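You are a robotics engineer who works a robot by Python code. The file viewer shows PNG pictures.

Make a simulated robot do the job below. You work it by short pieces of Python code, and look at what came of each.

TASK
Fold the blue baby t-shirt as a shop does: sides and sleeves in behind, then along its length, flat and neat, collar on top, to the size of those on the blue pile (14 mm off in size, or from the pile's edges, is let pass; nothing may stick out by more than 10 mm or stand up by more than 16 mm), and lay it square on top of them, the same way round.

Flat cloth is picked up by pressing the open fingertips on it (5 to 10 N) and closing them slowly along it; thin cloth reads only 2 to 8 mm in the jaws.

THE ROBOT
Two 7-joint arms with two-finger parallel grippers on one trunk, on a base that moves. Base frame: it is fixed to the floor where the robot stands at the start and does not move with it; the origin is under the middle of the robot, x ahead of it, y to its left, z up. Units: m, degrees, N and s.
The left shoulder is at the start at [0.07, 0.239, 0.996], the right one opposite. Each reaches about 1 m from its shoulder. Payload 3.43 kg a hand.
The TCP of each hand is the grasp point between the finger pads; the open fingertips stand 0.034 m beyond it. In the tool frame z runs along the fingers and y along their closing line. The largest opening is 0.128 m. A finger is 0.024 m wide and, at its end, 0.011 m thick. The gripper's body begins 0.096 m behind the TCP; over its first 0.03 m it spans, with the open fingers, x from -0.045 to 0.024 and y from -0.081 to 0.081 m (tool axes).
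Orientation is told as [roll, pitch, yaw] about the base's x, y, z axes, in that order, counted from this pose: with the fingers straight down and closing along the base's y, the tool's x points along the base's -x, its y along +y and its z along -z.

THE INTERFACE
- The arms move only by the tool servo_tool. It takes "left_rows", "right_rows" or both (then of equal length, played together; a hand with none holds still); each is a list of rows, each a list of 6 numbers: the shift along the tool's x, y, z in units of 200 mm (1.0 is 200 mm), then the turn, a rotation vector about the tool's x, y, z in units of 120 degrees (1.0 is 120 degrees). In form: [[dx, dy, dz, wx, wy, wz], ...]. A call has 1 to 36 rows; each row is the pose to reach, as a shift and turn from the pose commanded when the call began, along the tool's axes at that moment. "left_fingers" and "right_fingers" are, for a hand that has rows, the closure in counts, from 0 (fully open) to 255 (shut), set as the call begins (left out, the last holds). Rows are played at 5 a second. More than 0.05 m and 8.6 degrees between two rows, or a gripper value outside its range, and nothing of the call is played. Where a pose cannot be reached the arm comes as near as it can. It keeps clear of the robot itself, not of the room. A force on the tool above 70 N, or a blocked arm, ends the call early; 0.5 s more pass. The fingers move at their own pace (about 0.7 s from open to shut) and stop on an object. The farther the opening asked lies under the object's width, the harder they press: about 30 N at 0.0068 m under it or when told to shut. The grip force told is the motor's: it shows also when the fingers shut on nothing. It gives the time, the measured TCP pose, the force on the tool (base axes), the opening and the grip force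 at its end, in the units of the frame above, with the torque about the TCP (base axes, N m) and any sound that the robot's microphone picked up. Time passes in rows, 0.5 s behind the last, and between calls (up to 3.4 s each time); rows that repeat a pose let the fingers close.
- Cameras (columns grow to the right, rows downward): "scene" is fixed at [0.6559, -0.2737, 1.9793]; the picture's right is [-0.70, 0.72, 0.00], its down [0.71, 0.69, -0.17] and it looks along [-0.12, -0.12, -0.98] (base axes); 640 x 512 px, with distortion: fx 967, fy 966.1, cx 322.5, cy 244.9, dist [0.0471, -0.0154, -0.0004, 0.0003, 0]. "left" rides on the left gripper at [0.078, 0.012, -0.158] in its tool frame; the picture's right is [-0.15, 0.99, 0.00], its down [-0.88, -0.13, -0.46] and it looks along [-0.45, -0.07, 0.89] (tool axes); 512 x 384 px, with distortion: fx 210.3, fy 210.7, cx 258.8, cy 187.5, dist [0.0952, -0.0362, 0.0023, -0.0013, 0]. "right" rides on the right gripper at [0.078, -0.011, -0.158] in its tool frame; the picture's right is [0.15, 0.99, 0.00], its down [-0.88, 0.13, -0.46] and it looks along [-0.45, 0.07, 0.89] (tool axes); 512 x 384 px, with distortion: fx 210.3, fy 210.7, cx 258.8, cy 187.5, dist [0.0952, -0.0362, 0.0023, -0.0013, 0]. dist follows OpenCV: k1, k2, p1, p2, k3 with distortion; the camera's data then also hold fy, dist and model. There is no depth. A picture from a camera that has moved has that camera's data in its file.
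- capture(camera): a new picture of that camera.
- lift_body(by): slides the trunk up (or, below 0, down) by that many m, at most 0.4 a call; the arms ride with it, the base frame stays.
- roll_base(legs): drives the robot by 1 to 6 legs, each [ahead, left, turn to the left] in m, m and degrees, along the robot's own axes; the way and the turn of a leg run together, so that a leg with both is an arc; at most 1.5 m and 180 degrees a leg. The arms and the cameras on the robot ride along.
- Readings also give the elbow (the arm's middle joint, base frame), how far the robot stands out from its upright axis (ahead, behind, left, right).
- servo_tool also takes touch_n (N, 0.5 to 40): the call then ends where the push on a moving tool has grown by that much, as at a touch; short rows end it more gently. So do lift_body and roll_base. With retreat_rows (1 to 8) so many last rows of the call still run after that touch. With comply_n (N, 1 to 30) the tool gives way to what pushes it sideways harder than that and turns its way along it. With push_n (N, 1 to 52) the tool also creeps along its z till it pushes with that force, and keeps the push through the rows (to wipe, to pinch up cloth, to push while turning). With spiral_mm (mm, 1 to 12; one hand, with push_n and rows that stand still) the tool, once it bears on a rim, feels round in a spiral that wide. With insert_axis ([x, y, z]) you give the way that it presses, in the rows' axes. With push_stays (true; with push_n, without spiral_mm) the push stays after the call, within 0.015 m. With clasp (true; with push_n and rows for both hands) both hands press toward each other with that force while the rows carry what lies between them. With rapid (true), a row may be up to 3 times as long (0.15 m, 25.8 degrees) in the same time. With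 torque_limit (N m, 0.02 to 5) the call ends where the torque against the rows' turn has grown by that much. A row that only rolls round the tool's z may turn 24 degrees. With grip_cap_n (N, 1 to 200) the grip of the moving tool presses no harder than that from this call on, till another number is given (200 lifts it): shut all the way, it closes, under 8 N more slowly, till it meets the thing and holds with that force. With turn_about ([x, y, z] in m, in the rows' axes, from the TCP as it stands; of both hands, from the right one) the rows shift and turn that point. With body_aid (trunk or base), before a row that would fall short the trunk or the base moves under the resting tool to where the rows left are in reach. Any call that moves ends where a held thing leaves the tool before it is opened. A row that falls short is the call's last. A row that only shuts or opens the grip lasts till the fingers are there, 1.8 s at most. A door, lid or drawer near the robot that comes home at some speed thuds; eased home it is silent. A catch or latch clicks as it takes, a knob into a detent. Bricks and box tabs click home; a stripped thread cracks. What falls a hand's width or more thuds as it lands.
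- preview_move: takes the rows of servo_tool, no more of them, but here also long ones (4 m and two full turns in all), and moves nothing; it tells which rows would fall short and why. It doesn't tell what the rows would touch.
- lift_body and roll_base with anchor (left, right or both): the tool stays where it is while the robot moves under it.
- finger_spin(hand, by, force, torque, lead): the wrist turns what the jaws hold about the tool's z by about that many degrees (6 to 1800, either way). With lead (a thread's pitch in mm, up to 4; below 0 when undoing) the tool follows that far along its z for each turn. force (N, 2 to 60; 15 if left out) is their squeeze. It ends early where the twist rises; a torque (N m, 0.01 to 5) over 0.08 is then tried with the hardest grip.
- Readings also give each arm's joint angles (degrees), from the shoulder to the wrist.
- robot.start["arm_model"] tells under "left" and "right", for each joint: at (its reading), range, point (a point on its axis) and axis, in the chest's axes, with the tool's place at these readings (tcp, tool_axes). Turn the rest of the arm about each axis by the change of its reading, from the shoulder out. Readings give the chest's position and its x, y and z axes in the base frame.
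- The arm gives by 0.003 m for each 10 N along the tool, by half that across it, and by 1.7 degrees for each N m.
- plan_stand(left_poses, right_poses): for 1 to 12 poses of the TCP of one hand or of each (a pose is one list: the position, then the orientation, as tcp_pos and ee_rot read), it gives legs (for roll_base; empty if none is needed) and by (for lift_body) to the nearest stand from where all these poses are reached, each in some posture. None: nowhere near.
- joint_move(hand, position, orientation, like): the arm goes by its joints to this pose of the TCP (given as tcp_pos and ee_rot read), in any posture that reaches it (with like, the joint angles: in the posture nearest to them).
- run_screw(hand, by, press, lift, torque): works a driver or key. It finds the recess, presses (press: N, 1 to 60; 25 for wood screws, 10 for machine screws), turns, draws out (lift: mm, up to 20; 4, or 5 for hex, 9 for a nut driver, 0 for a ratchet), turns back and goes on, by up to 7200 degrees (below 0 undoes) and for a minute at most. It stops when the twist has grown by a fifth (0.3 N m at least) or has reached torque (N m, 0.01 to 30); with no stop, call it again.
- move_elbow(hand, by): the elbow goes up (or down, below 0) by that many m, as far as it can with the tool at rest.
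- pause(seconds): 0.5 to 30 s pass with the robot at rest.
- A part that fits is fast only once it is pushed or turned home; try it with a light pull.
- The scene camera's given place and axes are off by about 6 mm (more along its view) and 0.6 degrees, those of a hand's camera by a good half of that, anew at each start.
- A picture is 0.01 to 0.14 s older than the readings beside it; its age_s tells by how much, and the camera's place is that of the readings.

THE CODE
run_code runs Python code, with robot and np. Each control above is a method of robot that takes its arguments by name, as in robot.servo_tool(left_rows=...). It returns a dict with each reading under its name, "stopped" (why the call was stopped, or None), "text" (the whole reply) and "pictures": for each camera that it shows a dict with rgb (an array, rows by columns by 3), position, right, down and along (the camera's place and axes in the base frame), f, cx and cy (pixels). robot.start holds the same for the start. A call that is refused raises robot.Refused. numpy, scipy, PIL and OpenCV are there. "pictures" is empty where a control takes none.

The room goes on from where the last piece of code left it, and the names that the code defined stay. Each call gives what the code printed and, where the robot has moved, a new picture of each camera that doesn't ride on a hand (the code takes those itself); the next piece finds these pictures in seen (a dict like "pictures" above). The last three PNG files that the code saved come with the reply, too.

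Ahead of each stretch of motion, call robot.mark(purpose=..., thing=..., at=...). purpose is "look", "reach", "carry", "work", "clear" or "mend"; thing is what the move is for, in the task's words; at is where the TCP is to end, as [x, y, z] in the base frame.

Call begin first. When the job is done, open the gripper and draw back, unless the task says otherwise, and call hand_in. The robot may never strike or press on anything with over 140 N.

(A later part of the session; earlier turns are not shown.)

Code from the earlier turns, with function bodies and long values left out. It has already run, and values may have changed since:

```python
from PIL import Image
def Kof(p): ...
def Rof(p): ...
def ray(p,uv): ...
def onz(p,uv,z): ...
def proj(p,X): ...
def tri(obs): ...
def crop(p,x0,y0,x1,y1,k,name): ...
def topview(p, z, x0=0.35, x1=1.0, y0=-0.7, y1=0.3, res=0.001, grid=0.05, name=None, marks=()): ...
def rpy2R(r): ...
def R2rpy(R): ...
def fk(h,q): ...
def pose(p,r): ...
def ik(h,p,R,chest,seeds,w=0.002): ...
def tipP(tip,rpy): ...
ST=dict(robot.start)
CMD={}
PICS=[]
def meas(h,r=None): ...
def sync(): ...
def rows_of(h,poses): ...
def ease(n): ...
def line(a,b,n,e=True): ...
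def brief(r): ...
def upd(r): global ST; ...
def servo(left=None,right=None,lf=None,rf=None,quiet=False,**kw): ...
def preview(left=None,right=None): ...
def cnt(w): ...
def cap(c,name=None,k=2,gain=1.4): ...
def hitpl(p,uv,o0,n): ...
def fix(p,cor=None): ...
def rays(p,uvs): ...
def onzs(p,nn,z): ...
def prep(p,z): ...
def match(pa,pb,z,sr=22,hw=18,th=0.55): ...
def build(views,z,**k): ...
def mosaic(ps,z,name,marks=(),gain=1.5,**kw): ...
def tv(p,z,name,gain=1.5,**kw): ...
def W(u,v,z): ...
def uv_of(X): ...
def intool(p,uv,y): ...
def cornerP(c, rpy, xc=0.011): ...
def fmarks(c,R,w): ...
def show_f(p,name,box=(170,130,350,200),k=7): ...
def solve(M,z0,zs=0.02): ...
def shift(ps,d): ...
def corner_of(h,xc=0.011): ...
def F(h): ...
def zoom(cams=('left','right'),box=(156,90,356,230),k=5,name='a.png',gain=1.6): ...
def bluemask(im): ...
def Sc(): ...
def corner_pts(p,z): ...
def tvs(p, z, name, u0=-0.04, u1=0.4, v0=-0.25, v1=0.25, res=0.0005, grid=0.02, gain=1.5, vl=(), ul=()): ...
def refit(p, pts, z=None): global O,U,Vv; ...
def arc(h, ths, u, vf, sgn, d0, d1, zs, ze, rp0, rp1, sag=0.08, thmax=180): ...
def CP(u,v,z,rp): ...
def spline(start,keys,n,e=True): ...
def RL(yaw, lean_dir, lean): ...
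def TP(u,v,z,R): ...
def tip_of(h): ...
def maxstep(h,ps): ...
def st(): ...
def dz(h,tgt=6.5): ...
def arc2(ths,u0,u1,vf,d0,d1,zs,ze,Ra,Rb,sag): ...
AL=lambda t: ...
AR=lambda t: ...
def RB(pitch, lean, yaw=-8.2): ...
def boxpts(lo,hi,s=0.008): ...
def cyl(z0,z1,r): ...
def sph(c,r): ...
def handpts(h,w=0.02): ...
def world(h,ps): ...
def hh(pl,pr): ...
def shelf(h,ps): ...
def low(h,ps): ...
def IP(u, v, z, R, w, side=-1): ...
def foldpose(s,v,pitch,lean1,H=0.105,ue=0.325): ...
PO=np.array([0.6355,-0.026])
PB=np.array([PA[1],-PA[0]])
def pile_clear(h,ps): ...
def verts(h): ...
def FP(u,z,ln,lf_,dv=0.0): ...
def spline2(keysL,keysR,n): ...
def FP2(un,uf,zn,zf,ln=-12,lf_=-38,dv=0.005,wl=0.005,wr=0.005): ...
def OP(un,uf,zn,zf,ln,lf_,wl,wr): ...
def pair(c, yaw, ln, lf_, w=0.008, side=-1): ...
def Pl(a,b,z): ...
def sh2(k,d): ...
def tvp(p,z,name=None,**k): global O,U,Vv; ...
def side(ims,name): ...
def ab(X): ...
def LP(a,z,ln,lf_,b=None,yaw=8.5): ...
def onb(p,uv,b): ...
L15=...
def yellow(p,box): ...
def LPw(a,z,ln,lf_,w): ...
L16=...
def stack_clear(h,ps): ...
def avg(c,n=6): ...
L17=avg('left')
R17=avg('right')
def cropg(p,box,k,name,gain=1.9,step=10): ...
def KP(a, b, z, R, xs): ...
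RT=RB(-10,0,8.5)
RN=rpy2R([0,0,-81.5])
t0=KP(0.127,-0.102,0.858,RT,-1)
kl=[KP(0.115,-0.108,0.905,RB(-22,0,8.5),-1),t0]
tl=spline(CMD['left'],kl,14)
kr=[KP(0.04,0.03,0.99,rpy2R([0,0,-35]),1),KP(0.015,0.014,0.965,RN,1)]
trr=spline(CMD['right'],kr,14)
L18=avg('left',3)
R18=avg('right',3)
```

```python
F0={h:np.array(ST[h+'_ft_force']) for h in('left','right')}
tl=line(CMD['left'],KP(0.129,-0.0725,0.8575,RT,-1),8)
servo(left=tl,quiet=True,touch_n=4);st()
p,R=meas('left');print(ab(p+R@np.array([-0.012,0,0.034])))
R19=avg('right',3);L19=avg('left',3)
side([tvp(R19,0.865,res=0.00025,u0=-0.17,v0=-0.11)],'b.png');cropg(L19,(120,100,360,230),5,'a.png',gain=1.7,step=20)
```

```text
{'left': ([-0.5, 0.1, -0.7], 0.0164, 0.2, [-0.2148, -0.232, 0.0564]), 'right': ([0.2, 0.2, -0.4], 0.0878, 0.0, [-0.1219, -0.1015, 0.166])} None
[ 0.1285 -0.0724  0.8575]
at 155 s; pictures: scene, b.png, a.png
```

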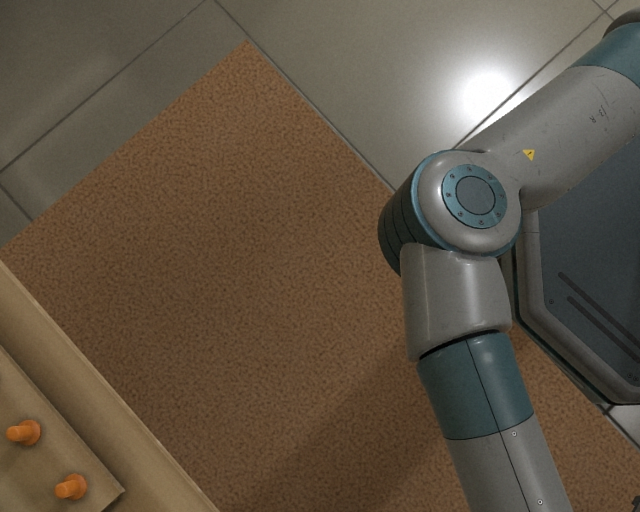

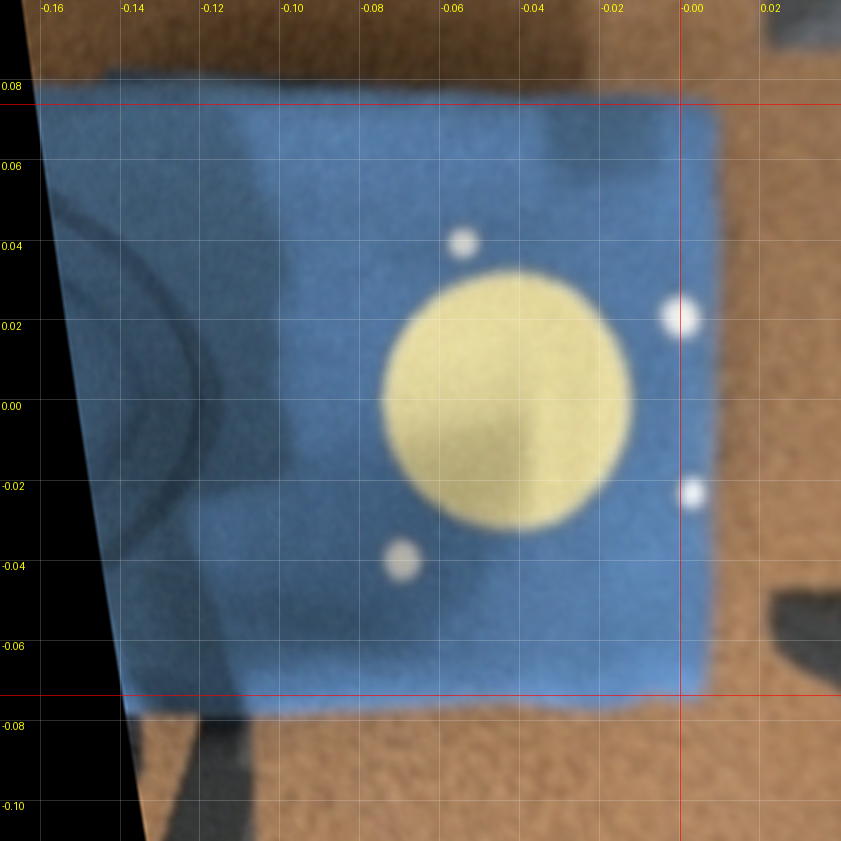

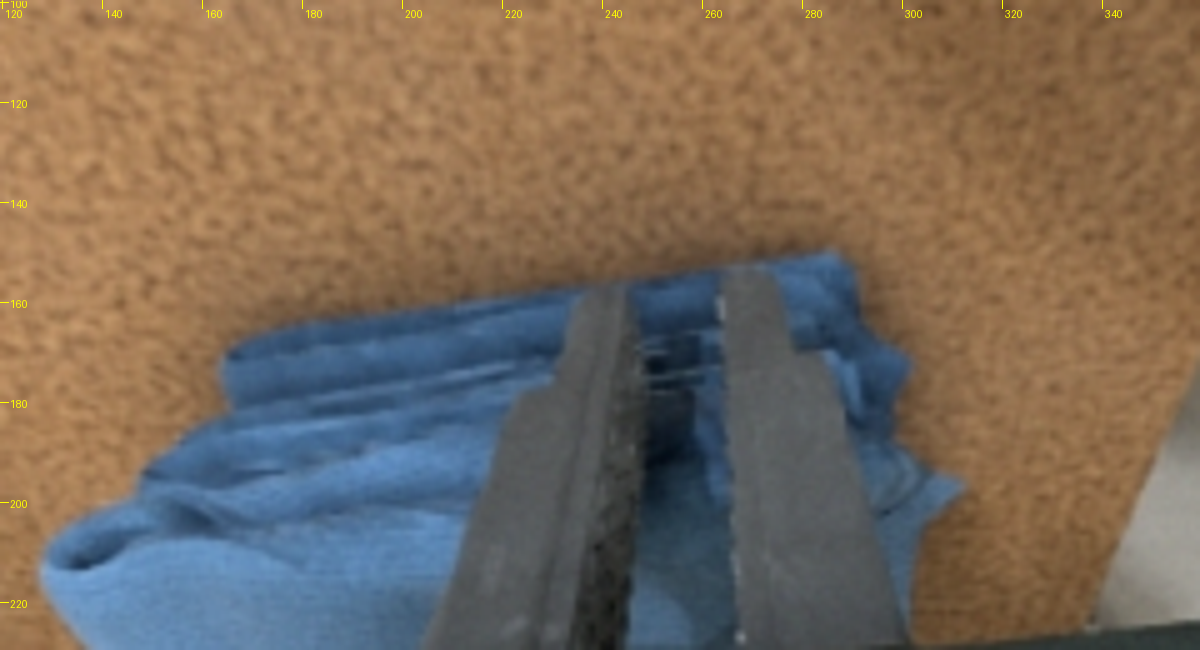

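```python
fl=(np.array([0.485,0.075,0.95]),RB(-46,0,8.5))
tl=spline(CMD['left'],[KP(0.128,-0.10,0.862,RB(-13,0,8.5),-1),KP(0.12,-0.112,0.90,RB(-28,0,8.5),-1),fl],11)
robot.mark(purpose='clear',thing='folded blue baby t-shirt',at=list(map(float,fl[0])))
r=preview(left=tl)
servo(left=tl,lf=cnt(0.016),quiet=True);st()
R20=avg('right',3);L20=avg('left',3)
side([tvp(R20,0.865,res=0.00025,u0=-0.17,v0=-0.11)],'b.png');cropg(L20,(155,70,315,195),8,'a.png')
```

```text
every row is in reach
{'left': ([1.2, 0.0, -2.7], 0.0164, 0.0, [-0.2004, -0.2536, 0.1282]), 'right': ([-0.1, 0.6, -0.1], 0.0878, 0.1, [-0.1217, -0.1015, 0.1659])} None
at 158 s; pictures: scene, b.png, a.png
```

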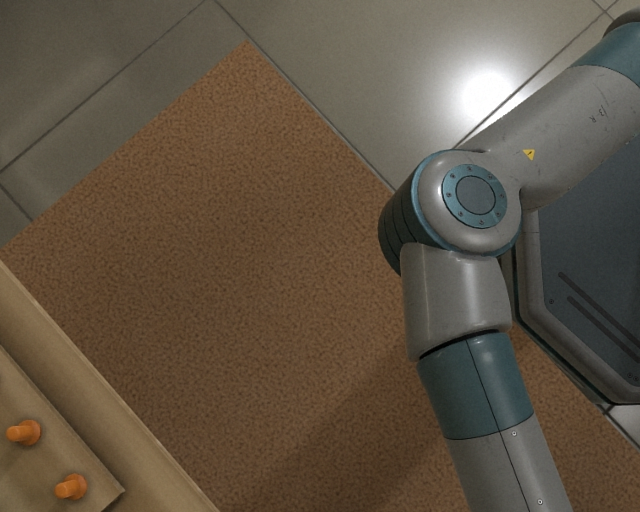

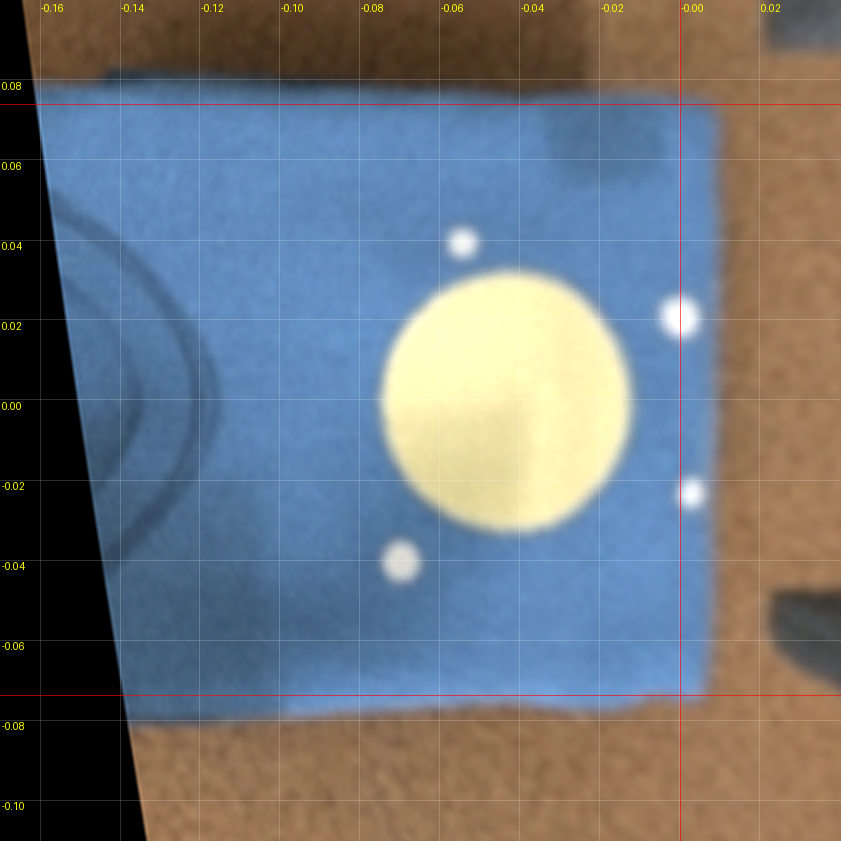

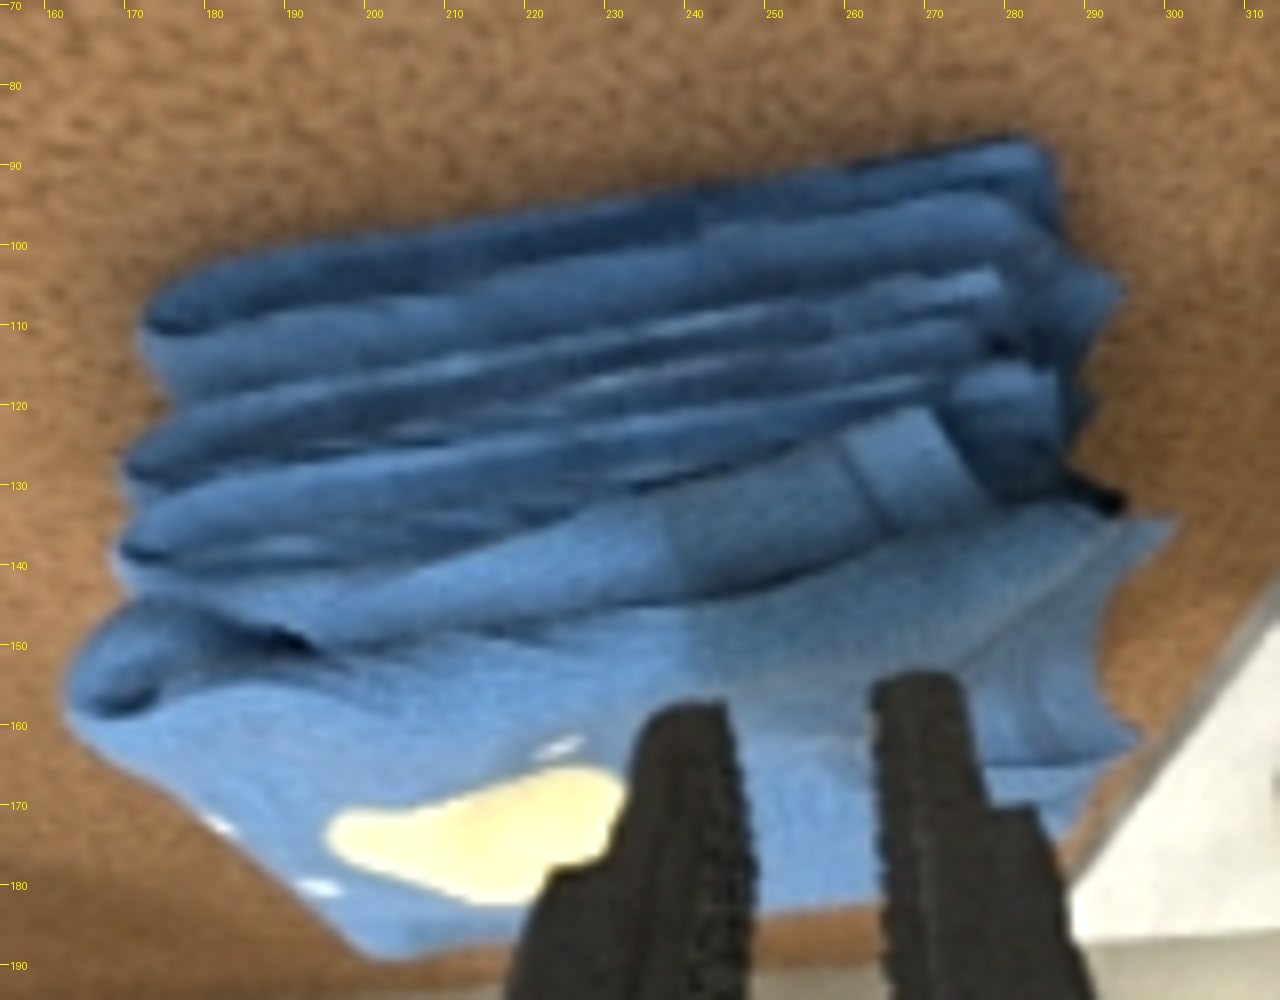

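```python
def MP(a,b,z,R): return (Pl(a,b,z)-R[:,2]*0.034,R)
robot.mark(purpose='mend',thing='length of the folded blue baby t-shirt',at=list(map(float,MP(0.092,0.001,0.871,RN)[0])))
trr=spline(CMD['right'],[MP(0.07,0.004,0.93,RN),MP(0.103,0.001,0.895,RN),MP(0.103,0.001,0.871,RN)],10)
trr+=line(trr[-1],MP(0.092,0.001,0.871,RN),5)
HP={'left':handpts('left',0.02),'right':handpts('right',0.09)}
print(min(hh(CMD['left'],b) for b in trr),min(shelf('right',b) for b in trr))
r=preview(right=trr)
if 'every row' in r['text']:
    F0={h:np.array(ST[h+'_ft_force']) for h in('left','right')}
    servo(right=trr,quiet=True);st()
    R21=avg('right',3);L21=avg('left',3)
    side([tvp(R21,0.875,res=0.00025,u0=-0.2,v0=-0.1)],'b.png');cropg(L21,(155,70,315,195),8,'a.png')
```

```text
0.03714583127669993 0.060616315885844485
every row is in reach
{'left': ([0.2, 0.0, -0.4], 0.0164, 0.0, [-0.2012, -0.2538, 0.1281]), 'right': ([-0.8, 3.1, 4.4], 0.0878, 0.0, [-0.2054, -0.1409, 0.0732])} None
at 165 s; pictures: scene, b.png, a.png
```

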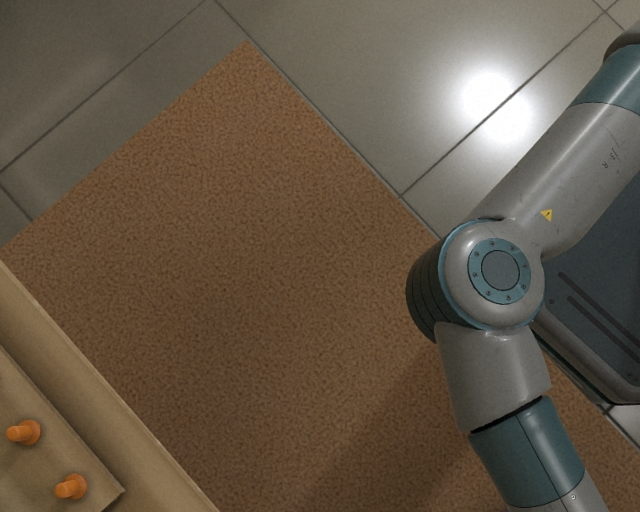

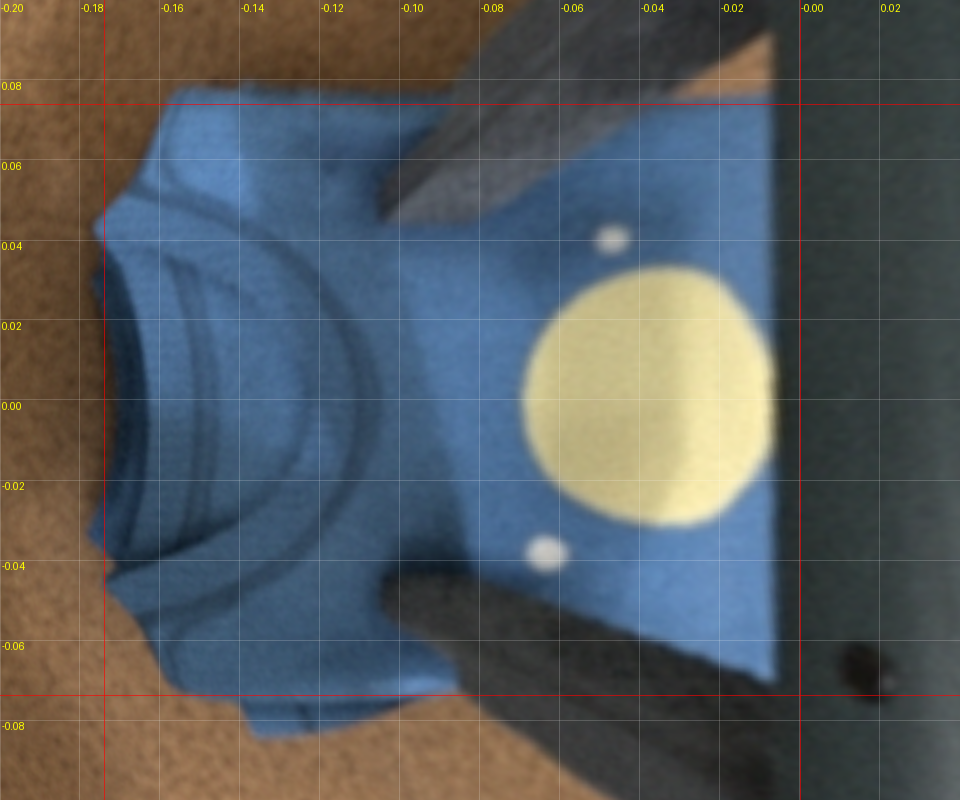

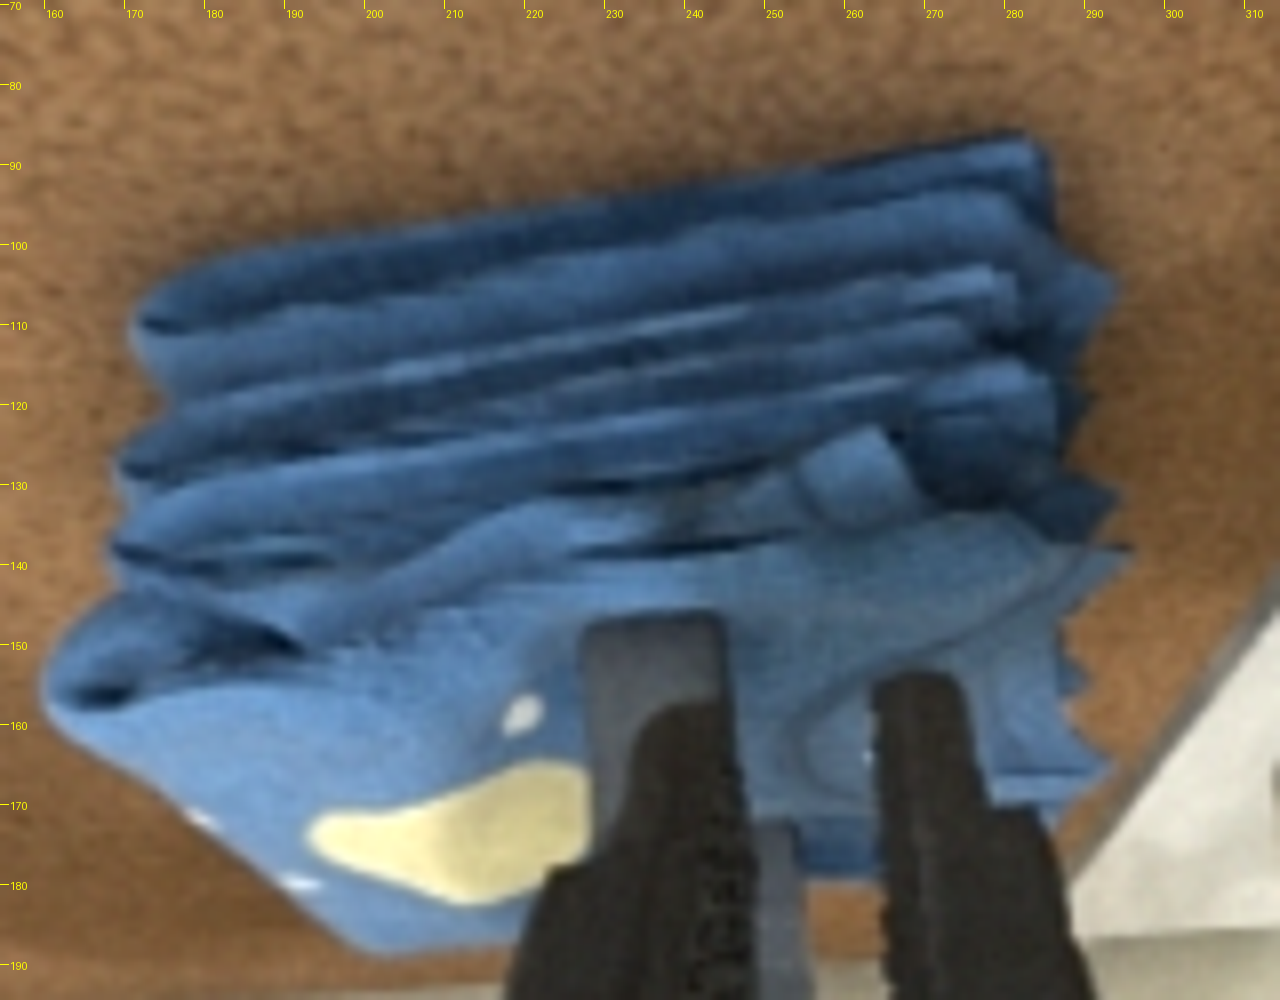

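```python
import inspect
keys=[MP(0.093,0.001,0.90,RN),MP(0.085,0.001,0.935,RN),MP(0.045,0.001,0.965,RN)]
ps=spline(CMD['right'],keys,8)
print(min(shelf('right',p) for p in ps),min(hh(CMD['left'],p) for p in ps),maxstep('right',ps))
robot.mark(purpose='clear',thing='blue baby t-shirt',at=ps[-1][0].tolist())
r=servo(right=ps);st()
pr=avg('right');pl=avg('left')
Image.fromarray(np.clip(pr['rgb']*1.6,0,255).astype('u1')).resize((1024,768),Image.BICUBIC).save('r.png')
Image.fromarray(np.clip(pl['rgb']*1.6,0,255).astype('u1')).resize((1024,768),Image.BICUBIC).save('l.png')
side([tvp(pr,0.882),tvp(pr,0.86)],'tv.png')
```

```text
0.07849395505654289 0.03723867210545487 (np.float64(0.018), np.float64(0.0))
t 167.3 stopped None
  left [0.4858, 0.0741, 0.9508] [-0.2, -45.9, 8.6] F [1.4, 0.0, -3.5] w 0.0164 g 0.1 q [130.4, 18.5, -104.1, 140.3, 77.6, -88.8, 128.8] el [0.39, 0.346, 1.26]
  right [0.6296, 0.0175, 0.999] [0.1, 0.0, -81.3] F [0.2, 0.1, -0.6] w 0.0878 g 0.0 q [114.8, 8.8, -92.3, 72.8, -67.2, 98.5, -33.1] el [0.46, -0.272, 1.175]
  chest [0.0035, -0.0016, 0.9959] ["right joints allow a turn about the tool's z of: [230.0, -140.0]"]
{'left': ([0.0, 0.0, -0.2], 0.0164, 0.1, [-0.2006, -0.2535, 0.1281]), 'right': ([-0.1, 0.3, -0.5], 0.0878, 0.0, [-0.1583, -0.1264, 0.166])} None
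at 167 s; pictures: scene, r.png, l.png, tv.png
```

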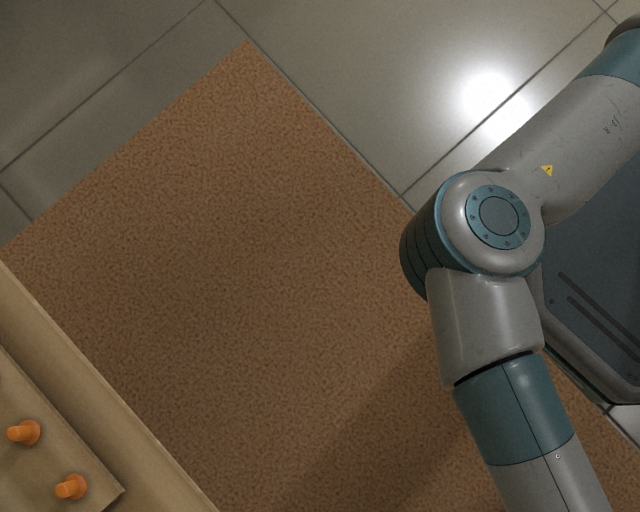

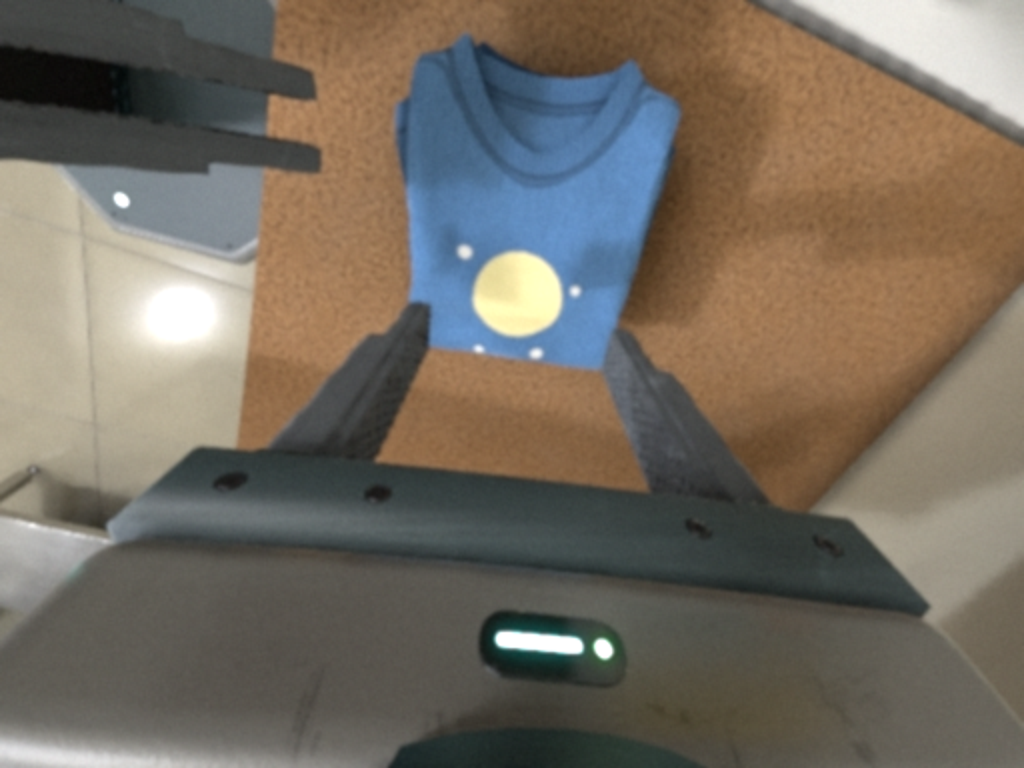

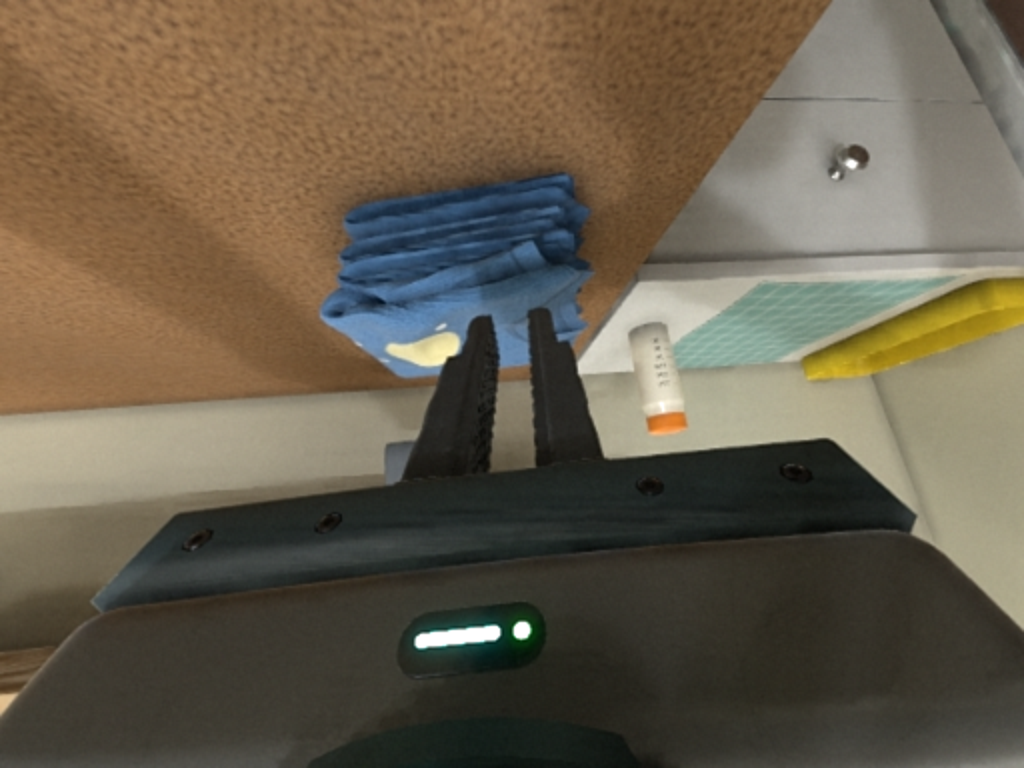

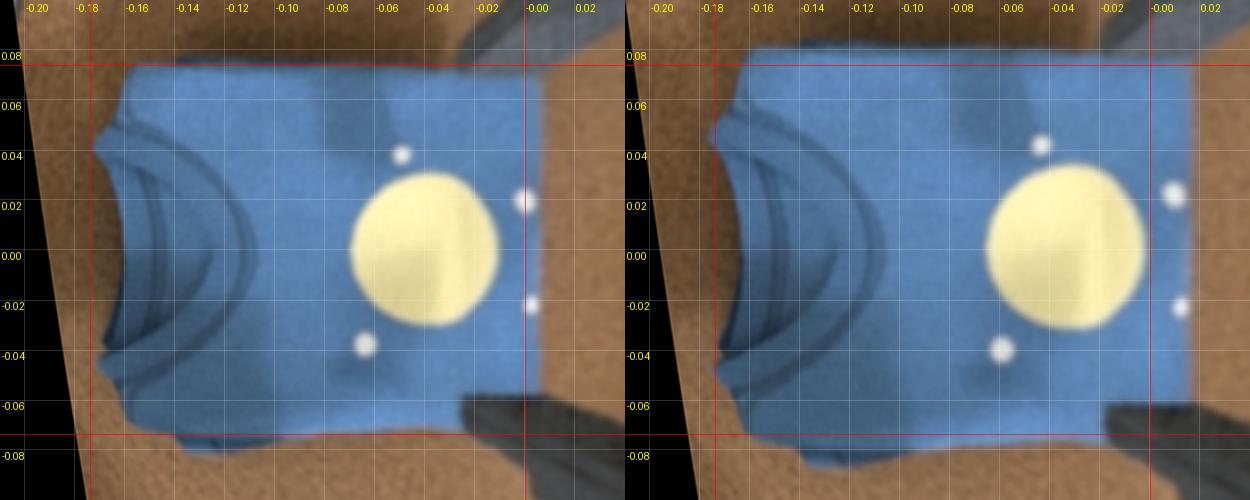

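```python
def rot180(p,box,k,name,gain=2.0):
    I=Image.fromarray(np.clip(p['rgb']*gain,0,255).astype('u1')).crop(box).resize(((box[2]-box[0])*k,(box[3]-box[1])*k),Image.BICUBIC).rotate(180)
    I.save(name)
pl=avg('left',10);pr=avg('right',10)
cropg(pl,(150,78,310,198),8,'l.png',gain=2.1)
cropg(pr,(190,10,350,195),6,'r.png',gain=1.6)
rot180(pl,(150,78,310,198),8,'l2.png',2.2)
```

```text
at 167 s; pictures: l.png, r.png, l2.png
```

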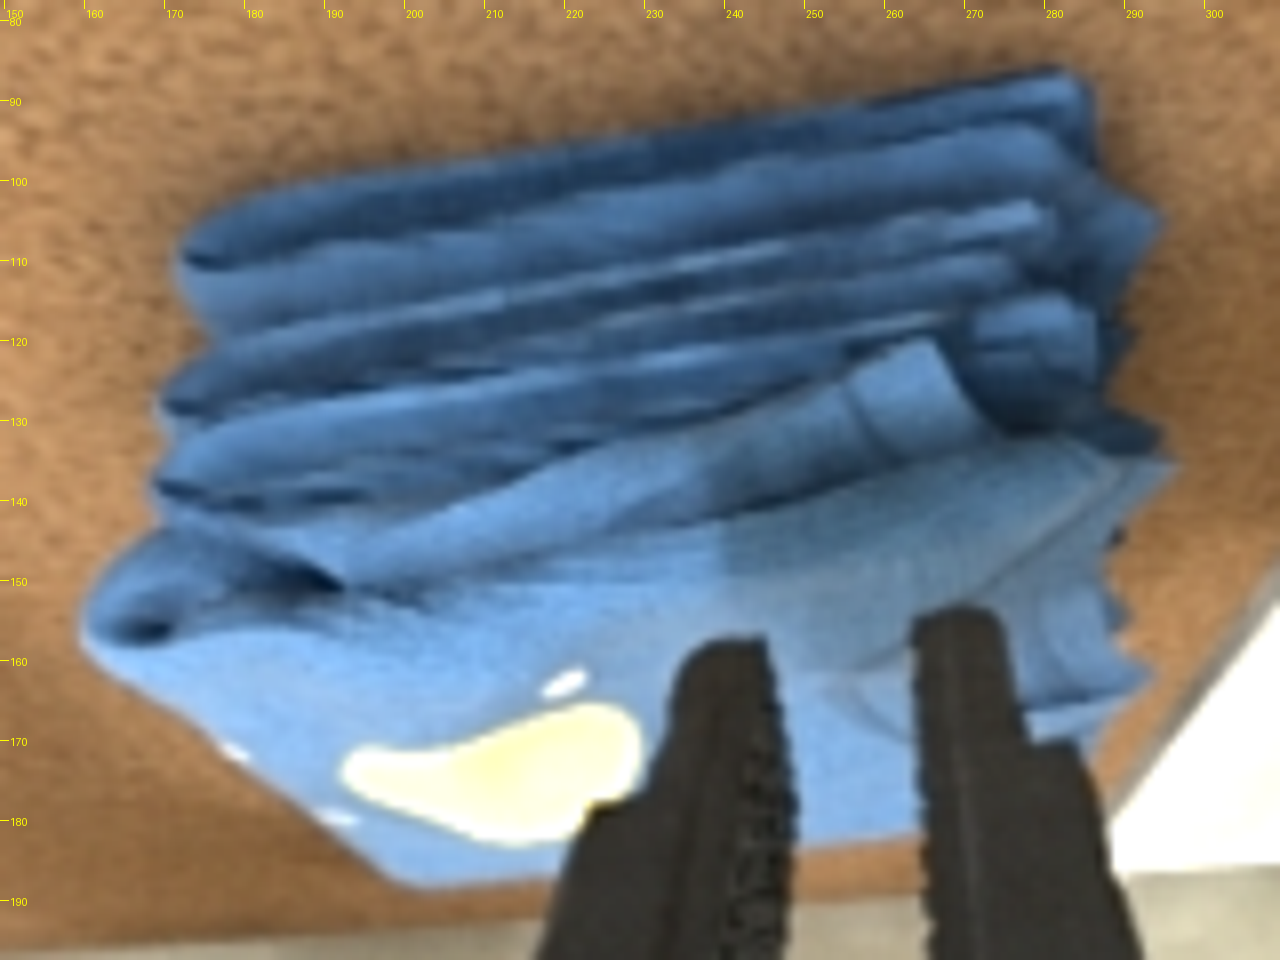

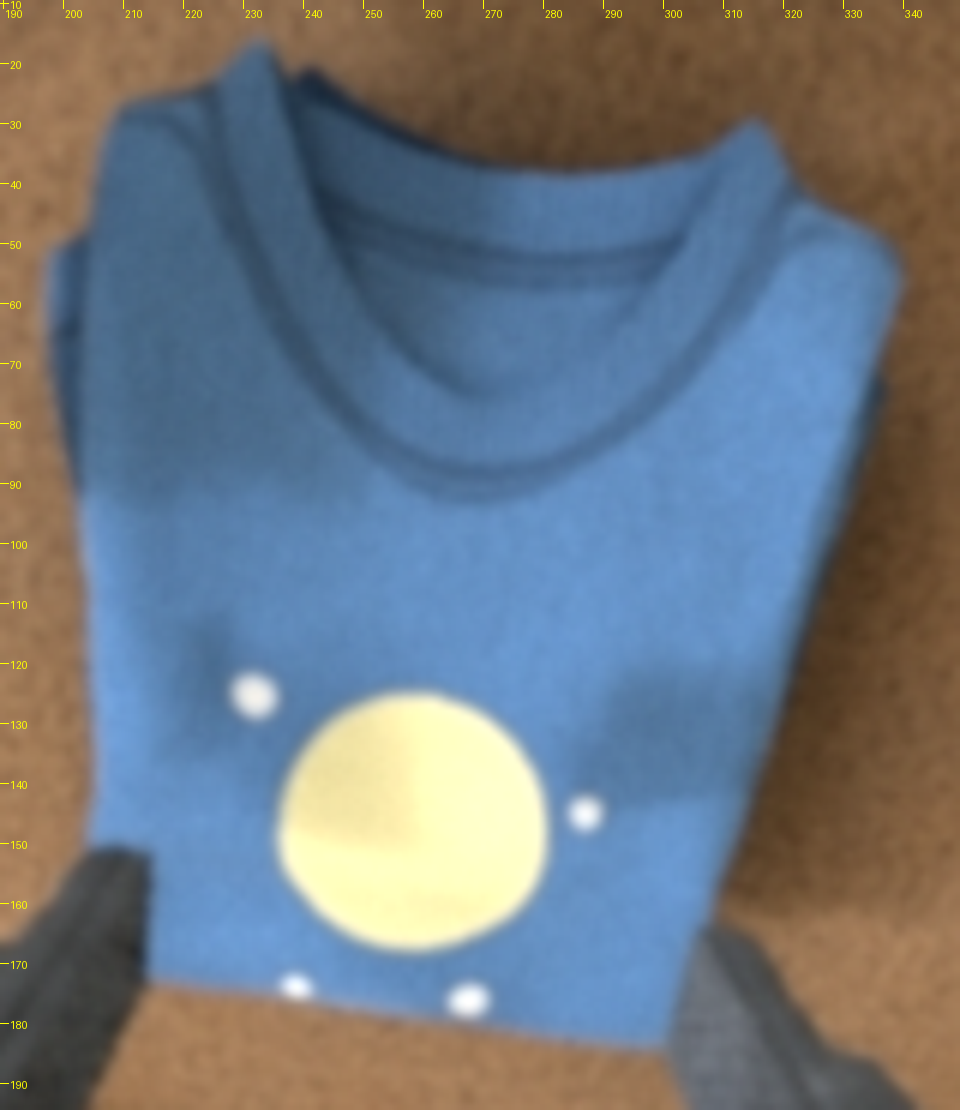

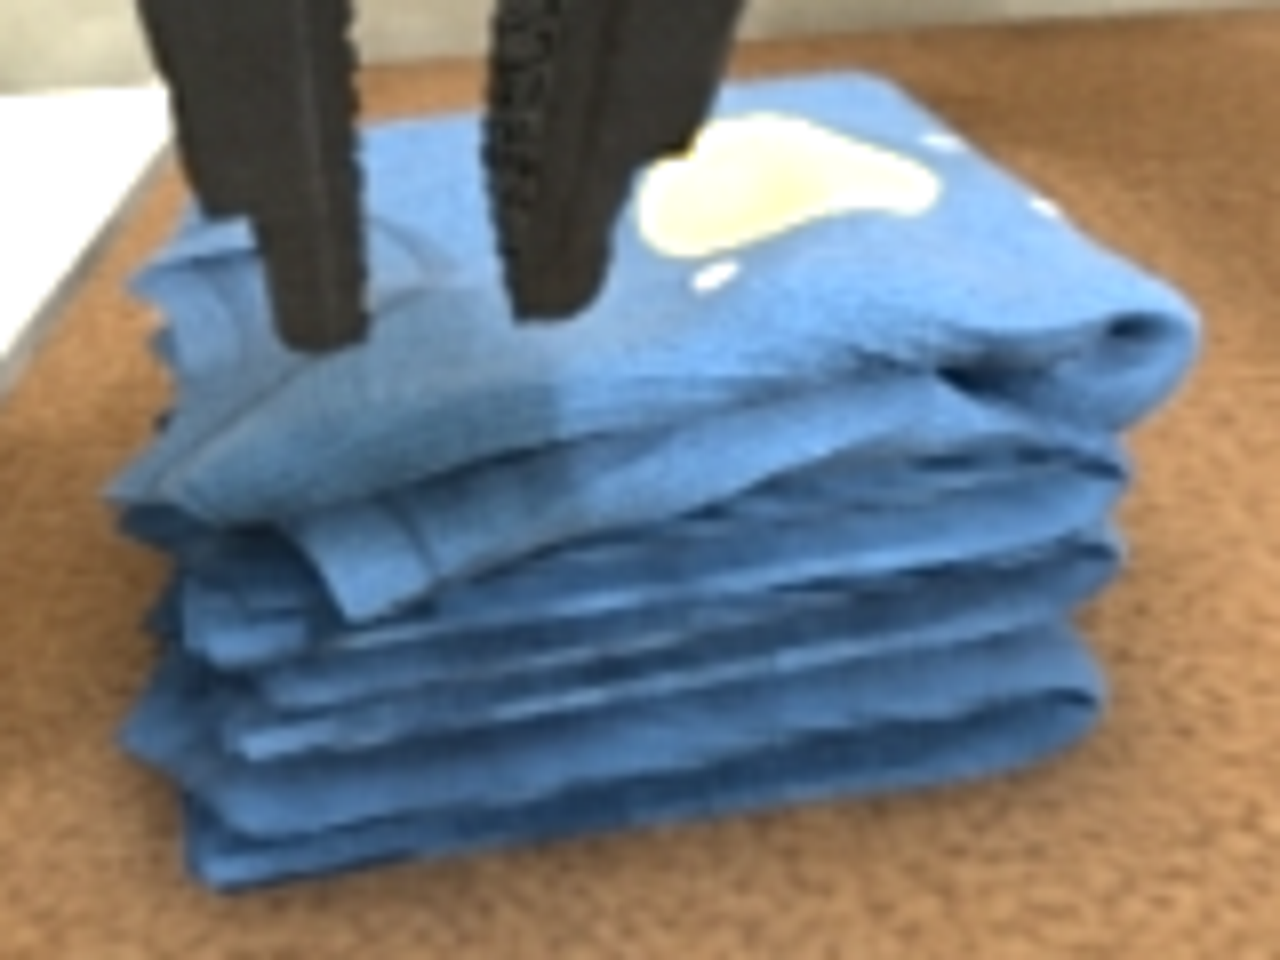

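```python
L,Rr=fix(pl),fix(pr)
for n,ul,ur in [('hem corner',(266,120),(198,51)),('star',(220,162.8),(231.8,125.3)),('tip near',(296,136),(233,16)),('shoulder near',(282,132),(209,28)),('star n',(178.7,171.5),(238.8,173.8)),('star f',(191,180),(267.5,176)),('tip far',(293.5,162),(315,29)),('nose far',(199,187.5),(300,184))]:
    X,e=tri([(L,ul),(Rr,ur)]);print(n,np.round(ab(X),4),np.round(e,4))
def onb(p,uv,b):
    o,d=ray(p,uv);t=(b-(o[:2]-PO)@PB)/(d[:2]@PB);return np.round(ab(o+t*d),4)
for n,uv in [('nose tip',(159.5,155)),('nose low',(168,143)),('pile nose3',(168,138)),('pile nose2',(169,128)),('pile nose1',(171.5,109)),('arch',(192,150)),('hemseam',(255,126)),('hem mid',(235,131)),('hem mid2',(215,137))]:
    print(n,[onb(L,uv,b) for b in(-0.07,-0.075,-0.083)])
```

```text
hem corner [ 0.1375 -0.0861  0.8596] [0.0001 0.0001]
star [ 0.0656 -0.0375  0.8842] [0.0009 0.0009]
tip near [ 0.1748 -0.0473  0.8645] [0.0001 0.0001]
shoulder near [ 0.1574 -0.0715  0.8701] [0.0022 0.0022]
star n [-0.0009 -0.0219  0.8826] [0.001 0.001]
star f [0.0009 0.0196 0.8821] [0.0003 0.0003]
tip far [0.1771 0.0443 0.8635] [0.0001 0.0001]
nose far [-0.0052  0.0699  0.88  ] [0.0009 0.0009]
nose tip [array([-0.0015, -0.07  ,  0.878 ]), array([ 0.0014, -0.075 ,  0.8807]), array([ 0.0061, -0.083 ,  0.8852])]
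nose low [array([ 0.0091, -0.07  ,  0.8626]), array([ 0.0118, -0.075 ,  0.8656]), array([ 0.0161, -0.083 ,  0.8706])]
pile nose3 [array([ 0.009 , -0.07  ,  0.8554]), array([ 0.0117, -0.075 ,  0.8586]), array([ 0.016 , -0.083 ,  0.8638])]
pile nose2 [array([ 0.0102, -0.07  ,  0.8408]), array([ 0.0129, -0.075 ,  0.8444]), array([ 0.0171, -0.083 ,  0.8501])]
pile nose1 [array([ 0.0134, -0.07  ,  0.8124]), array([ 0.016 , -0.075 ,  0.8166]), array([ 0.0202, -0.083 ,  0.8232])]
arch [array([ 0.0401, -0.07  ,  0.8768]), array([ 0.0421, -0.075 ,  0.8796]), array([ 0.0454, -0.083 ,  0.884 ])]
hemseam [array([ 0.1227, -0.07  ,  0.855 ]), array([ 0.1229, -0.075 ,  0.8582]), array([ 0.1234, -0.083 ,  0.8634])]
hem mid [array([ 0.0965, -0.07  ,  0.8581]), array([ 0.0974, -0.075 ,  0.8613]), array([ 0.0987, -0.083 ,  0.8664])]
hem mid2 [array([ 0.0703, -0.07  ,  0.8627]), array([ 0.0716, -0.075 ,  0.8658]), array([ 0.0739, -0.083 ,  0.8708])]
at 167 s; pictures: none, as the robot has not moved
```

```python
import cv2
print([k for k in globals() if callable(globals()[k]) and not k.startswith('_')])
def ycont(p,box,k=8):
    I=p['rgb'][box[1]:box[3],box[0]:box[2]].astype('f4');I=cv2.resize(I,None,fx=k,fy=k,interpolation=cv2.INTER_CUBIC)
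    R_=I[...,0];G_=I[...,1]
    hi=np.percentile(G_,97);lo=np.percentile(G_,45)
    m=((G_>(hi+lo)/2*0.93)&(R_>I[...,2]*0.85)).astype('u1')
    cs,_=cv2.findContours(m,cv2.RETR_EXTERNAL,cv2.CHAIN_APPROX_NONE);c=max(cs,key=cv2.contourArea)[:,0,:].astype(float)
    return (c+.5)/k-.5+np.array(box[:2])
cl=ycont(pl,(188,160,234,186));cr=ycont(pr,(230,120,285,172))
print(len(cl),len(cr),cl.min(0),cl.max(0),cr.min(0),cr.max(0))
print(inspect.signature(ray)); 
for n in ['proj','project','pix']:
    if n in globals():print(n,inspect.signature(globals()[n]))
```

```text
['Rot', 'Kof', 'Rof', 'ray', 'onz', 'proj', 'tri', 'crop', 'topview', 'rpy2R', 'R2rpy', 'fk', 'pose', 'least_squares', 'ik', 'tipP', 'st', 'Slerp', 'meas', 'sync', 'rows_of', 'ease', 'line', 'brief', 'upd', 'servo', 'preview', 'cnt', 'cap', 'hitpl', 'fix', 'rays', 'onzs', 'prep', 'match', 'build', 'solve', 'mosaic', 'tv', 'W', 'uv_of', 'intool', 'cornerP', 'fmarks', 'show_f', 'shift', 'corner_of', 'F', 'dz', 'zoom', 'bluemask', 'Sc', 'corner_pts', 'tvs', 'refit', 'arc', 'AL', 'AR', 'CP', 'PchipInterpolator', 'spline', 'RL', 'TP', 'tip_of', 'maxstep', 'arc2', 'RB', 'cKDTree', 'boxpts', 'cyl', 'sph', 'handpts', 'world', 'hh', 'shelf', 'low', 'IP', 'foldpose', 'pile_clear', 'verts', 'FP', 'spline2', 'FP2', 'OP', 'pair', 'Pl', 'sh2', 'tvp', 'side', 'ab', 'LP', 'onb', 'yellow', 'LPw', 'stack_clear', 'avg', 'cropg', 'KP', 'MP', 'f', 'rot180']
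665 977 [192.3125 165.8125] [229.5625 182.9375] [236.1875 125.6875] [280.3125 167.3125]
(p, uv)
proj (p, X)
at 167 s; pictures: none, as the robot has not moved
```

```python
from matplotlib.path import Path as _P
```

```text
Traceback (most recent call last):
  File "code85", line 1, in <module>
    from matplotlib.path import Path as _P
ModuleNotFoundError: No module named 'matplotlib'
at 167 s; pictures: none, as the robot has not moved
```

```python
clc=cl.astype('f4').reshape(-1,1,2)
for uv in cr[::40]:
    o,d=ray(Rr,uv);zs=np.arange(0.868,0.902,0.0002);X=o+np.outer((zs-o[2])/d[2],d)
    U2=np.array([np.ravel(proj(L,x)) for x in X])
    s=np.array([cv2.pointPolygonTest(clc,(float(u[0]),float(u[1])),True) for u in U2])
    i=np.where(np.sign(s[1:])!=np.sign(s[:-1]))[0]
    print(np.round(uv,0),[np.round(ab(X[j]),4).tolist() for j in i])
```

```text
[257. 126.] [[0.0675, -0.0055, 0.8762], [0.0704, -0.0058, 0.8914]]
[252. 127.] [[0.0653, -0.0118, 0.8778], [0.069, -0.0118, 0.8962]]
[247. 129.] [[0.0617, -0.0179, 0.8808], [0.0657, -0.0174, 0.899]]
[242. 134.] [[0.0563, -0.0231, 0.8844]]
[239. 139.] [[0.0502, -0.0265, 0.8876]]
[237. 144.] [[0.0439, -0.0281, 0.8898]]
[236. 149.] [[0.0371, -0.0289, 0.8902]]
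[237. 154.] [[0.0296, -0.0274, 0.8878], [0.0336, -0.0267, 0.8996]]
[240. 158.] [[0.0227, -0.0223, 0.8858], [0.0261, -0.0219, 0.895]]
[245. 163.] []
[250. 166.] []
[255. 167.] []
[260. 167.] [[0.0096, 0.0065, 0.8754], [0.0121, 0.0061, 0.8816]]
[265. 166.] [[0.0097, 0.014, 0.8694], [0.0147, 0.0129, 0.8822]]
[270. 165.] [[0.0186, 0.0194, 0.8826]]
[275. 162.] [[0.0247, 0.0254, 0.8848]]
[279. 157.] [[0.0335, 0.029, 0.8882]]
[280. 152.] [[0.0409, 0.0296, 0.8888]]
[280. 147.] [[0.0476, 0.0286, 0.8886]]
[280. 142.] [[0.0528, 0.027, 0.8838]]
[277. 137.] [[0.0586, 0.0228, 0.8836]]
[274. 132.] [[0.0641, 0.0173, 0.884]]
[269. 128.] [[0.0651, 0.0115, 0.8696], [0.0677, 0.0104, 0.883]]
[264. 127.] [[0.0673, 0.0041, 0.8736], [0.0694, 0.0035, 0.8848]]
[259. 126.] [[0.0678, -0.0027, 0.8756], [0.0704, -0.0031, 0.889]]
at 167 s; pictures: none, as the robot has not moved
```

```python
last=None;cand=[]
for i,p in enumerate(PICS):
    if p['cam']=='scene':continue
    key=(p['cam'],tuple(np.round(p['position'],3)))
    if key==last:continue
    last=key
    try:
        q=fix(p);uv=np.ravel(proj(q,Pl(0.0,-0.07,0.855)));uv2=np.ravel(proj(q,Pl(0.17,0,0.855)))
    except Exception as e: print(i,e);continue
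    fr=np.dot(Pl(0,0,0.855)-np.array(p['position']),p['along'])
    if fr>0 and 0<uv[0]<512 and 0<uv[1]<384: print(i,p['cam'],np.round(ab(np.array(p['position'])),3),uv.round(0),uv2.round(0));cand.append(i)
```

```text
1 left [ 0.009 -0.045  1.149] [243.  57.] [394.  73.]
2 right [-0.402 -0.412  1.152] [469. 276.] [535. 299.]
4 left [ 0.11  -0.198  1.089] [194.  98.] [340.  97.]
5 left [-0.087 -0.228  1.088] [365.  57.] [520.  59.]
29 left [-0.136 -0.066  0.865] [457. 139.] [203054. -35928.]
52 left [-0.054 -0.032  1.02 ] [136.  18.] [11092. 35507.]
54 left [-0.052 -0.028  0.994] [117.  11.] [161862. 517107.]
56 left [-0.054 -0.023  0.994] [107.  13.] [157207. 467967.]
58 left [-0.056 -0.02   0.994] [101.  13.] [160298. 460036.]
61 left [-0.085  0.078  1.009] [23. 48.] [ 9271. 14133.]
63 left [-0.086  0.088  1.001] [ 1. 50.] [17525. 25000.]
85 right [-0.502 -0.111  0.973] [444.  36.] [524.  11.]
88 right [-0.532 -0.121  0.934] [466.  18.] [533.  -5.]
102 right [-0.205 -0.114  1.201] [371.  23.] [440.  82.]
105 left [ 0.125 -0.245  1.038] [95. 91.] [263.  83.]
107 left [ 0.001 -0.244  0.95 ] [196. 156.] [308.  78.]
109 left [ 0.001 -0.244  0.95 ] [196. 156.] [308.  78.]
111 left [-0.025 -0.244  0.931] [224. 153.] [320.  69.]
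113 left [-0.075 -0.245  0.938] [254. 106.] [342.  37.]
115 left [ 0.126 -0.286  1.026] [161. 121.] [293. 132.]
117 left [ 0.126 -0.286  1.026] [161. 121.] [293. 132.]
129 left [ 0.139 -0.223  1.032] [153. 212.] [301. 235.]
132 right [0.078 0.002 1.157] [201. 132.] [269. -22.]
138 left [ 0.141 -0.193  1.031] [138. 193.] [299. 220.]
141 right [0.078 0.002 1.157] [201. 132.] [269. -22.]
144 left [ 0.133 -0.301  1.005] [161. 139.] [290. 147.]
147 right [ 0.169 -0.012  1.065] [192. 225.] [272.  82.]
150 left [ 0.134 -0.301  1.005] [161. 139.] [289. 147.]
153 right [ 0.12  -0.011  1.158] [209. 161.] [274.  31.]
159 left [ 0.133 -0.301  1.005] [161. 139.] [290. 147.]
175 right [ 0.12  -0.011  1.158] [209. 161.] [274.  31.]
at 167 s; pictures: none, as the robot has not moved
```

```python
side([tvp(PICS[1],0.852),tvp(PICS[4],0.852)],'a.png')
side([tvp(PICS[1],0.856),tvp(pr,0.878)],'b.png')
p=PICS[1];uv=np.ravel(proj(fix(p),Pl(0.08,0,0.85)));print(uv)
cropg(p,(225,30,415,200),6,'c.png',gain=1.5)
```

```text
[318.04057618  97.3137223 ]
at 167 s; pictures: a.png, b.png, c.png
```

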